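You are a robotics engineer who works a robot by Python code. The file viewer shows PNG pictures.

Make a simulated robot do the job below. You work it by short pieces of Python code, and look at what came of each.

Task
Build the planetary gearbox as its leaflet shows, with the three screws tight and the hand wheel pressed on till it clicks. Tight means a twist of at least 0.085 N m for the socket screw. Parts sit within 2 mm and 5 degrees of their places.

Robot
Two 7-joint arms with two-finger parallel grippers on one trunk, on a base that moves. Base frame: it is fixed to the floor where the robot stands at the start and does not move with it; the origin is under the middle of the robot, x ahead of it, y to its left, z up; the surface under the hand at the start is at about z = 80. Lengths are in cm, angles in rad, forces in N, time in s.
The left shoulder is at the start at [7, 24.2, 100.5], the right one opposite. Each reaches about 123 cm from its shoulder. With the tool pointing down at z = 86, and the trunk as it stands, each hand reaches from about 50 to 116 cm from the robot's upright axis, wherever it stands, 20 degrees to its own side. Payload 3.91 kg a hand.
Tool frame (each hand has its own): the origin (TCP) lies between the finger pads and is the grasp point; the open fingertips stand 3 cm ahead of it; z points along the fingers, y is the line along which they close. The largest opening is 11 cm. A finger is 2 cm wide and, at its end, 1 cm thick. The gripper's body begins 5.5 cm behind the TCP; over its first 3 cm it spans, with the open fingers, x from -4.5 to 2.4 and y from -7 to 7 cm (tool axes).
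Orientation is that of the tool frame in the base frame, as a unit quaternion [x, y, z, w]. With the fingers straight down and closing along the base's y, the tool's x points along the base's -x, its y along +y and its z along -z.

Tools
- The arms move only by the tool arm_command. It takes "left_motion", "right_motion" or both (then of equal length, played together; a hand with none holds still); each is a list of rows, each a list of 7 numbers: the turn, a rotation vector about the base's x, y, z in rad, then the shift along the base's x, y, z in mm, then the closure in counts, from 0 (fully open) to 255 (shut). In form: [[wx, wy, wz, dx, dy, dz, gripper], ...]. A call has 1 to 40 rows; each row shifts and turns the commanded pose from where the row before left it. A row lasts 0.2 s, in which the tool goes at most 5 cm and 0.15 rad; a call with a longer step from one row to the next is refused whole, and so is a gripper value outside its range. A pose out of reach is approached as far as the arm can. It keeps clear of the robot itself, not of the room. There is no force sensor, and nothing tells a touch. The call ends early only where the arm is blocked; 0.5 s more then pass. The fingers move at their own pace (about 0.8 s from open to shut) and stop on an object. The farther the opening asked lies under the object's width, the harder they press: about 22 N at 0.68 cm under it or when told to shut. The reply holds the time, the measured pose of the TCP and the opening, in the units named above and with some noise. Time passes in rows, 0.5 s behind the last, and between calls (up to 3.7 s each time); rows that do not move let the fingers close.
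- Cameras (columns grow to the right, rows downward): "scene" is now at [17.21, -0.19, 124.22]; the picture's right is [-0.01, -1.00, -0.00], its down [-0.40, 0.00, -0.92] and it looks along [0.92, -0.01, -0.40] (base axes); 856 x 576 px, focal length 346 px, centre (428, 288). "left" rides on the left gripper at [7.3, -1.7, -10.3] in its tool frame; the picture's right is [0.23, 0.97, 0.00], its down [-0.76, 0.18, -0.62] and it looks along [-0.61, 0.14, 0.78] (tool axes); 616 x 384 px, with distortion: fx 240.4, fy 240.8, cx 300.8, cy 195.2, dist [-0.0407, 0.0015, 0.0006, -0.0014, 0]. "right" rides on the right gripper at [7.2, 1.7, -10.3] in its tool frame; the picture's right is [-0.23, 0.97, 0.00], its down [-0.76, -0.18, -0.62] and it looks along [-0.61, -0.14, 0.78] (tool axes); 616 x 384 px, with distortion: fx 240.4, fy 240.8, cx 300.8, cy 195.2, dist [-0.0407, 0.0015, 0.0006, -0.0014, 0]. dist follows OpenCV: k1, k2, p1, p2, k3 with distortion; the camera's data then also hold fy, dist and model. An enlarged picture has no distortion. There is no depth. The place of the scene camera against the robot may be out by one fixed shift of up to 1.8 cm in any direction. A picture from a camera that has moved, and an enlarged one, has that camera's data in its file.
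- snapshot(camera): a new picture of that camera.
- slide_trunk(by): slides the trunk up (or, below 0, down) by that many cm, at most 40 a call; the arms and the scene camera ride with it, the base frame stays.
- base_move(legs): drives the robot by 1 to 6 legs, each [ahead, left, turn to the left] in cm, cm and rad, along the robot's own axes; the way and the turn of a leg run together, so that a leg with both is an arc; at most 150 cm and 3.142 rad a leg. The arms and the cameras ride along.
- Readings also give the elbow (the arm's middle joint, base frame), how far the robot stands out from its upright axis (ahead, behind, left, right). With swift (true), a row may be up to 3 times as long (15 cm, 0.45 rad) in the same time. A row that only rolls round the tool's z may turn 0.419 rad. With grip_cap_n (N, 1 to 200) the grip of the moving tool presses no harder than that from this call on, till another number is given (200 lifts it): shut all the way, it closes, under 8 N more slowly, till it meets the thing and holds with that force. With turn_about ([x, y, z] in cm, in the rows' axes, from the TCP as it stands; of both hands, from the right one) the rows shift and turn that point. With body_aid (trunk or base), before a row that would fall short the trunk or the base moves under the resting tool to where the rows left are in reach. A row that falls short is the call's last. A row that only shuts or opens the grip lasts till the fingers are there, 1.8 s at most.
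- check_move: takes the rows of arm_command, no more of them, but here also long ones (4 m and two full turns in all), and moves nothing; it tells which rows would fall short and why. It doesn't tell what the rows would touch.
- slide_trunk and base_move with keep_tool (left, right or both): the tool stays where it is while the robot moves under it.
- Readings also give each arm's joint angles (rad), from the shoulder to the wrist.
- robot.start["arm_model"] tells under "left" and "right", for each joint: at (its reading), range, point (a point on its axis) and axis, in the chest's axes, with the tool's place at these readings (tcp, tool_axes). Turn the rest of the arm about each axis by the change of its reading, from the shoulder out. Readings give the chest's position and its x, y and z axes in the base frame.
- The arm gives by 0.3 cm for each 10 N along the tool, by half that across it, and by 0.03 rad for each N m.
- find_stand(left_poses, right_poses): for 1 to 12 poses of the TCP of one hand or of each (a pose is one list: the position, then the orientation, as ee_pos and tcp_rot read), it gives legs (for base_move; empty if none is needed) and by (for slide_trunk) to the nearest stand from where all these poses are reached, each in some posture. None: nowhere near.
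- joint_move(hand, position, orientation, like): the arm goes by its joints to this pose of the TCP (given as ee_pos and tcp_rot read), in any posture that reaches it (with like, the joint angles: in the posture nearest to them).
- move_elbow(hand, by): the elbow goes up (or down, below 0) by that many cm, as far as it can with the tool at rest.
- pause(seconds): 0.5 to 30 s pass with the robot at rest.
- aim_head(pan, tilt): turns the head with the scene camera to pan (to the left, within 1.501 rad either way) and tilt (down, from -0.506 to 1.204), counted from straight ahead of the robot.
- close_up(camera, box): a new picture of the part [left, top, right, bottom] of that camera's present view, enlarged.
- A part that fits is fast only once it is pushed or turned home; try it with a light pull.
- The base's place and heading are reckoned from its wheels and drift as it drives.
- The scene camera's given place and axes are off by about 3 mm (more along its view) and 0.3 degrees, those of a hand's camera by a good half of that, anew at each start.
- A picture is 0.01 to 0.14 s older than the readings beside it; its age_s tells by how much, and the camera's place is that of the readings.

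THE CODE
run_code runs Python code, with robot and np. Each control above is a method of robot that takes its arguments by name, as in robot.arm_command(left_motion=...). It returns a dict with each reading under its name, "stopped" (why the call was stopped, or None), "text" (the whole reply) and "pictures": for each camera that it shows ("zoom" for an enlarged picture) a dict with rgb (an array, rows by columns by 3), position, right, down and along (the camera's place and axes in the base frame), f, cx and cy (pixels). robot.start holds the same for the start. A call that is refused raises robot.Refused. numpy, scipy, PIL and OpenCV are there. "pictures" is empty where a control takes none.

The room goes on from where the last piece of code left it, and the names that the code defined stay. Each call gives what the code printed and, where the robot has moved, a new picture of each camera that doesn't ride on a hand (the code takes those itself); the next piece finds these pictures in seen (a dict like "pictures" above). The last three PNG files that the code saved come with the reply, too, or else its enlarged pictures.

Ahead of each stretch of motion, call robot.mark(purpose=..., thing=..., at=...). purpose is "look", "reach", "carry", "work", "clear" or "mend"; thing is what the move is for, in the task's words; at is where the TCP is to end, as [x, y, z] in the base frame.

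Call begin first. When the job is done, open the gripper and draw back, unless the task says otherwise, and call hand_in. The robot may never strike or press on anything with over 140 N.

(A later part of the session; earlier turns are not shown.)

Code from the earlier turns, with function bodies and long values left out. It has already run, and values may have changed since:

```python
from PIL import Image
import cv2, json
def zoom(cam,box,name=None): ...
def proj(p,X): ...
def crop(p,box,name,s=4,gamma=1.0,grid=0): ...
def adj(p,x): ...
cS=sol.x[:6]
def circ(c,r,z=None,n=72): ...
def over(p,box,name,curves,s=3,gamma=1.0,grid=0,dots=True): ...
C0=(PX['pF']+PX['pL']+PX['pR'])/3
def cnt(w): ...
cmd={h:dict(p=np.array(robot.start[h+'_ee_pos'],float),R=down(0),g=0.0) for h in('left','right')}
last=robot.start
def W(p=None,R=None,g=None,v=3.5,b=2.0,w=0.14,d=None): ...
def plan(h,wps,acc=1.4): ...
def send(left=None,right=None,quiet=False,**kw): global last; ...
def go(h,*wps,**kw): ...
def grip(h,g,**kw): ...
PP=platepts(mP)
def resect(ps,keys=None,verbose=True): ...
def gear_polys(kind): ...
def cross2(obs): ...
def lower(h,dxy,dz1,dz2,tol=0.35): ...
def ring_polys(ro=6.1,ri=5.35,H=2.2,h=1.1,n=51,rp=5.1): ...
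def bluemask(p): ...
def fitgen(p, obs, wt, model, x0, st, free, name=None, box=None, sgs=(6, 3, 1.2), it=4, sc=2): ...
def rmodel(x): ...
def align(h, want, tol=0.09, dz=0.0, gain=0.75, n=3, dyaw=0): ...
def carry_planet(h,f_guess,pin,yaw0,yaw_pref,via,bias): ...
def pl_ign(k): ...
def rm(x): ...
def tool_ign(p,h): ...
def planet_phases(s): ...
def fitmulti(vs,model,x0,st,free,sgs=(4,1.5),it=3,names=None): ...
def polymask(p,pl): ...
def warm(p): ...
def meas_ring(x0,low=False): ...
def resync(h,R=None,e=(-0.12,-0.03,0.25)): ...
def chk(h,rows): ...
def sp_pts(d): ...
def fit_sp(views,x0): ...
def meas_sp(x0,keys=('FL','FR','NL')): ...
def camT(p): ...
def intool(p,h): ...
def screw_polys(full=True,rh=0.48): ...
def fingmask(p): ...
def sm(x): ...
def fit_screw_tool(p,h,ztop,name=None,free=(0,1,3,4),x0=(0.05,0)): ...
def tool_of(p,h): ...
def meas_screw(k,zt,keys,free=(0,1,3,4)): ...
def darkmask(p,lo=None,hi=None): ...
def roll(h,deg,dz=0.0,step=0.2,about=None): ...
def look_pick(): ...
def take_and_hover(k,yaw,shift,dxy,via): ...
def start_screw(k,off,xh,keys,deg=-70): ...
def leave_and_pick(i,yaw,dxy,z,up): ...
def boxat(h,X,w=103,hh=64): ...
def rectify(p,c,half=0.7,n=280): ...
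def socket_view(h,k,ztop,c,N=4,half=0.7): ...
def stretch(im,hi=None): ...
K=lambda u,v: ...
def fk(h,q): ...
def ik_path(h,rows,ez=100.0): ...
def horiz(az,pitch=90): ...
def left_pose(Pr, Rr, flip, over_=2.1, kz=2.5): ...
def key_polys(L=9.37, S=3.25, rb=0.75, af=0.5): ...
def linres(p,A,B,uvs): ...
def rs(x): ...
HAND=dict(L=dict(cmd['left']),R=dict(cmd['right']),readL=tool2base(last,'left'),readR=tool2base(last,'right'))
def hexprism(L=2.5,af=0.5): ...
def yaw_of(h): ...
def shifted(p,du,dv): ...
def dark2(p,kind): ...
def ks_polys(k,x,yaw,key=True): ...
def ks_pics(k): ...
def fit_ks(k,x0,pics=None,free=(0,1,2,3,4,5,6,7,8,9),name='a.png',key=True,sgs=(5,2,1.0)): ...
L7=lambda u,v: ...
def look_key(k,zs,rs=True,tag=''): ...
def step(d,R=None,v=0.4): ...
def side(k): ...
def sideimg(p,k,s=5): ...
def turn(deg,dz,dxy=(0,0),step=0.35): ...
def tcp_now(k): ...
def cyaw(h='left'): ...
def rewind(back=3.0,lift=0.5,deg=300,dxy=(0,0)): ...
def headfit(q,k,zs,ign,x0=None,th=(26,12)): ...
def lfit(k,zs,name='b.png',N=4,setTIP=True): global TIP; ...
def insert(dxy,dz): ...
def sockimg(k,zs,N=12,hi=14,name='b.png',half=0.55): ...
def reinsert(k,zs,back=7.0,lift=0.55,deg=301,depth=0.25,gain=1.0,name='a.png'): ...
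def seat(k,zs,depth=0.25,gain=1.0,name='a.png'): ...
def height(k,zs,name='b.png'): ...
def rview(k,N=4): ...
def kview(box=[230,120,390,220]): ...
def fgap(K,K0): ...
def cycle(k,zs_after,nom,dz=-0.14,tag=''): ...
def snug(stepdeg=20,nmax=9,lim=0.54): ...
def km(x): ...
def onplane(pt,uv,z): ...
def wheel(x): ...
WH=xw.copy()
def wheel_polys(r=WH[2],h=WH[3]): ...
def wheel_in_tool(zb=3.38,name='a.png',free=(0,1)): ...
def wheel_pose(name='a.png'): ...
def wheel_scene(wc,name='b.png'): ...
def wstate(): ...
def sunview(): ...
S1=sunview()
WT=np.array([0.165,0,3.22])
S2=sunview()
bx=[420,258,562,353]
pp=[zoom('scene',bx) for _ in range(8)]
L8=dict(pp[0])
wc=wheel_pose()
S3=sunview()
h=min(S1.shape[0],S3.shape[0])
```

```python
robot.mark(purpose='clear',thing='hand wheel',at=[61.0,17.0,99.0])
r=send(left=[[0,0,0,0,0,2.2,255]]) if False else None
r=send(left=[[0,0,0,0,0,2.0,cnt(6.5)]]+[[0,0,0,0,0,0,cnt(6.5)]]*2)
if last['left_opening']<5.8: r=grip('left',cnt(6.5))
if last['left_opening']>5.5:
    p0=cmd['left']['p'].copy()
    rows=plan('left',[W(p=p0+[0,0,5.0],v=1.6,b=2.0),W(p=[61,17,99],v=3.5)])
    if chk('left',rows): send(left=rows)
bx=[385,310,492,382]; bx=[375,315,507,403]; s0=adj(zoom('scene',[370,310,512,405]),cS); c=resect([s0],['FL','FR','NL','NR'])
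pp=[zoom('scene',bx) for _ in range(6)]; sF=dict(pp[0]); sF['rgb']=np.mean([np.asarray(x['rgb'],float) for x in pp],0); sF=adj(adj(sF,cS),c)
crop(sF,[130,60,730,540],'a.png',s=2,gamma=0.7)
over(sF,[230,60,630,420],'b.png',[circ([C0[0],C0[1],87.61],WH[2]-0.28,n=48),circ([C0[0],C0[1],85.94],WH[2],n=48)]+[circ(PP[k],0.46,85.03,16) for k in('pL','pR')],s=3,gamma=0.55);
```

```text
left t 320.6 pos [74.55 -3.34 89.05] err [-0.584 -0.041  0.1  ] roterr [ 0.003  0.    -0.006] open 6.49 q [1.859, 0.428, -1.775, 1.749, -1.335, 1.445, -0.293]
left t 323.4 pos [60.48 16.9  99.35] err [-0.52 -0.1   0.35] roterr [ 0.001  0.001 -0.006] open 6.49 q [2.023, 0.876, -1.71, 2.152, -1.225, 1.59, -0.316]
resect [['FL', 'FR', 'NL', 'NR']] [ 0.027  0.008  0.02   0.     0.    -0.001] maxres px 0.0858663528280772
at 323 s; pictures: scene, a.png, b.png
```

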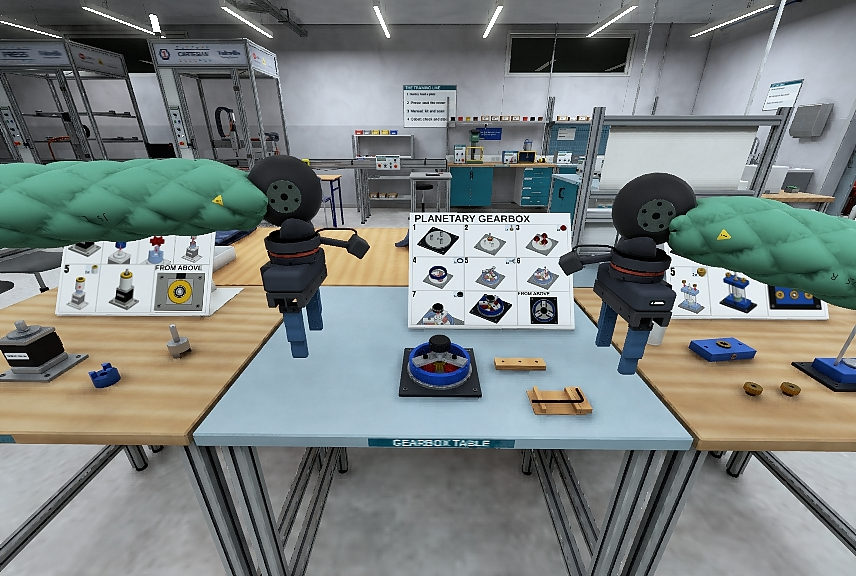

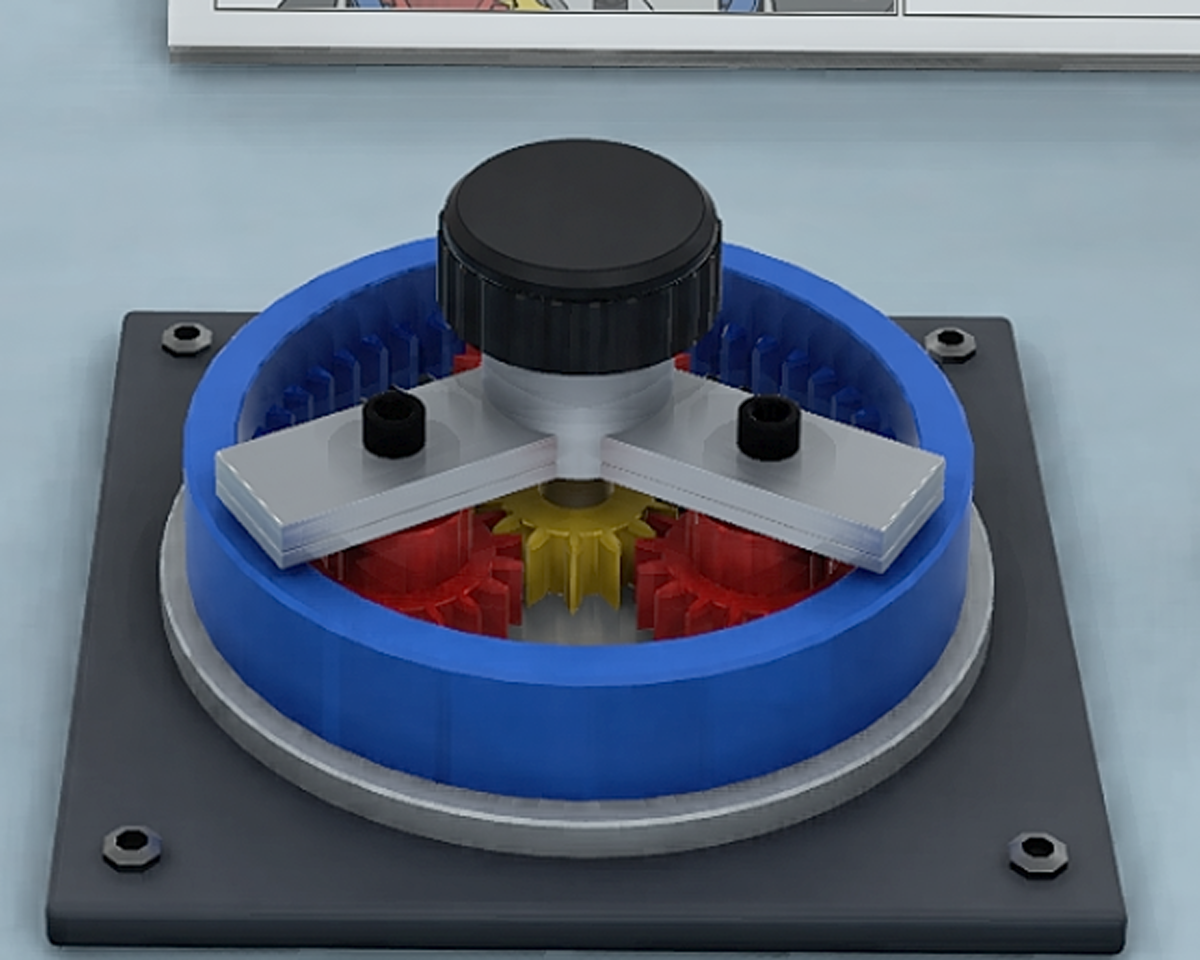

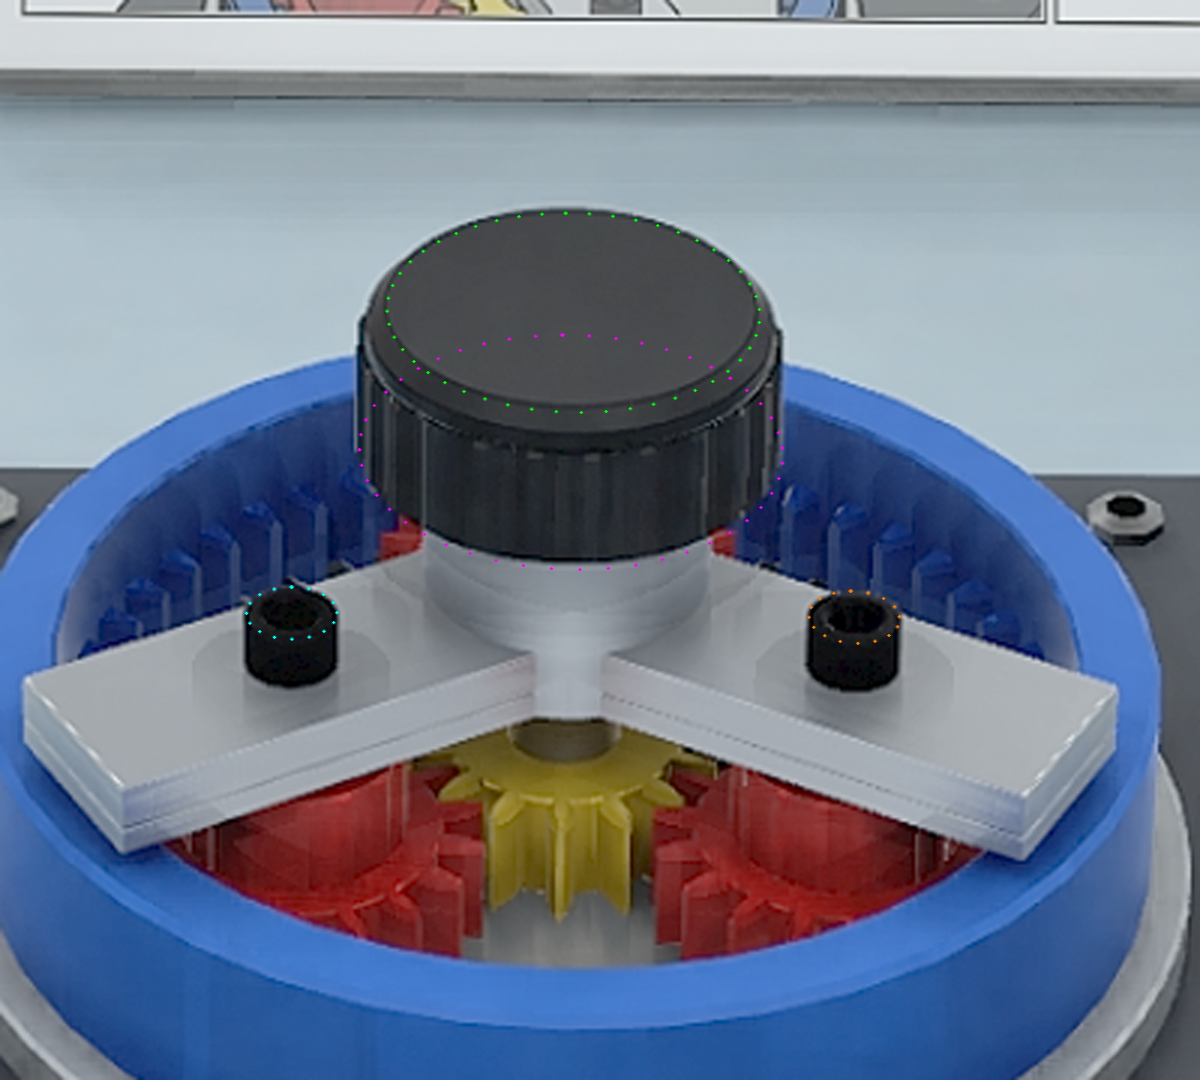

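```python
a=np.asarray(robot.start['pictures']['scene']['rgb']).astype(np.uint8); b=np.asarray(robot.snapshot(camera='scene')['pictures']['scene']['rgb']).astype(np.uint8)
Image.fromarray(cv2.resize(np.vstack([a[190:460],b[190:460]]),None,fx=1.8,fy=1.8,interpolation=cv2.INTER_CUBIC)).save('a.png')
print(last['left_opening'],last['right_opening'],last['left_ee_pos'],last['right_ee_pos'])
```

```text
6.49 5.93 [60.48, 16.9, 99.35] [58.73, -28.62, 97.38]
at 323 s; pictures: a.png
```

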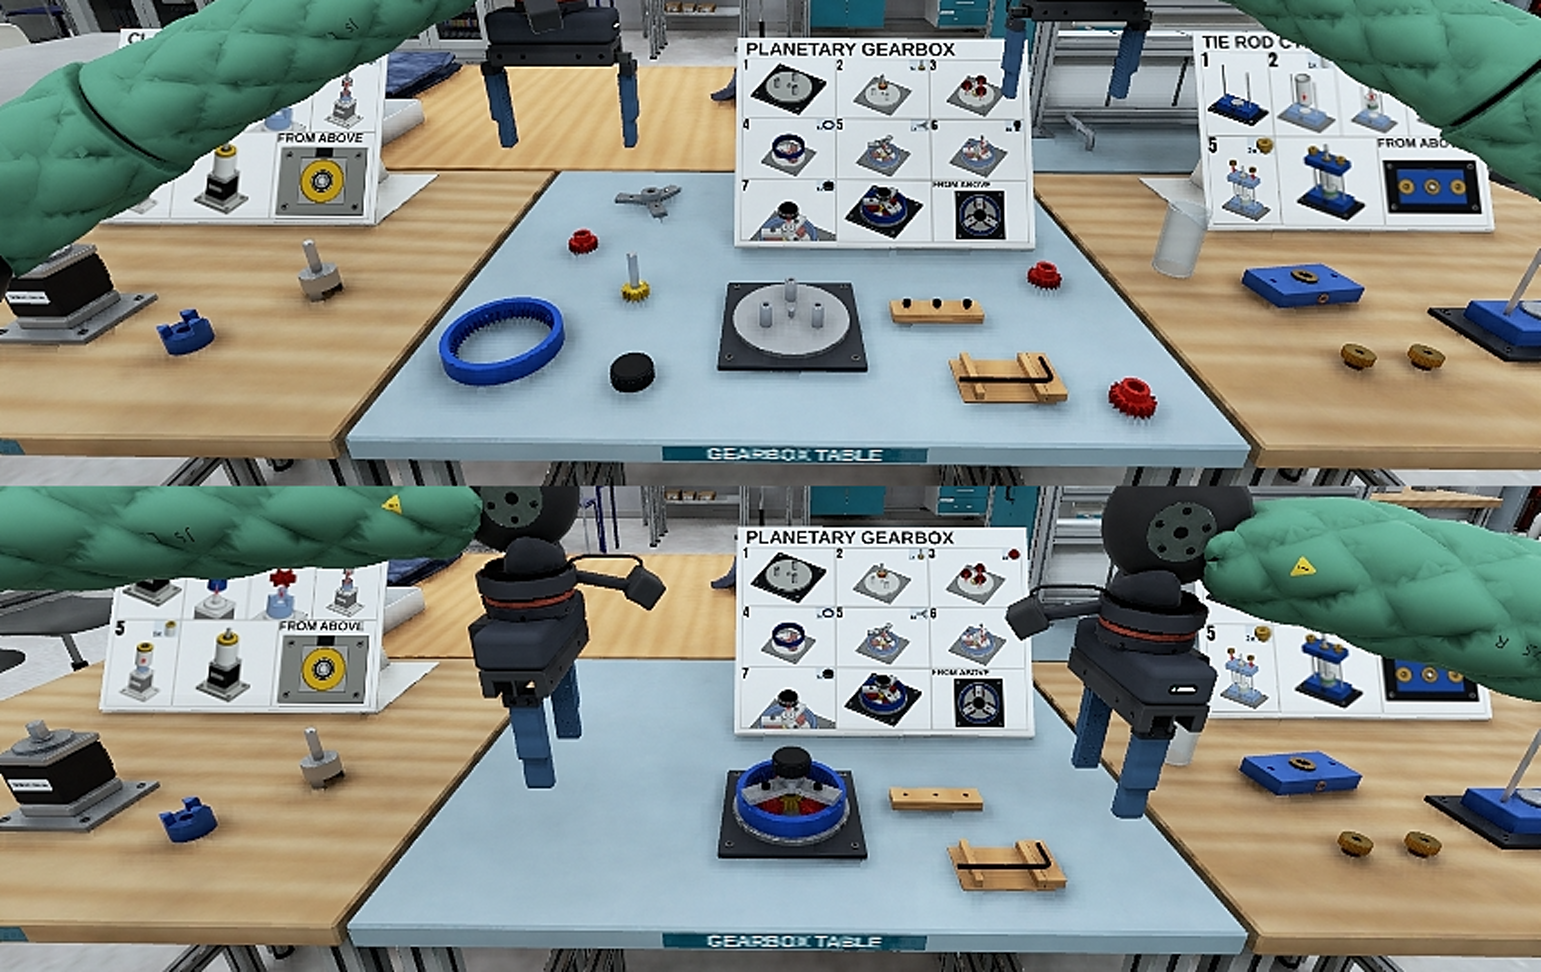

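Request:
hand_in()

```text
Handed in.
```

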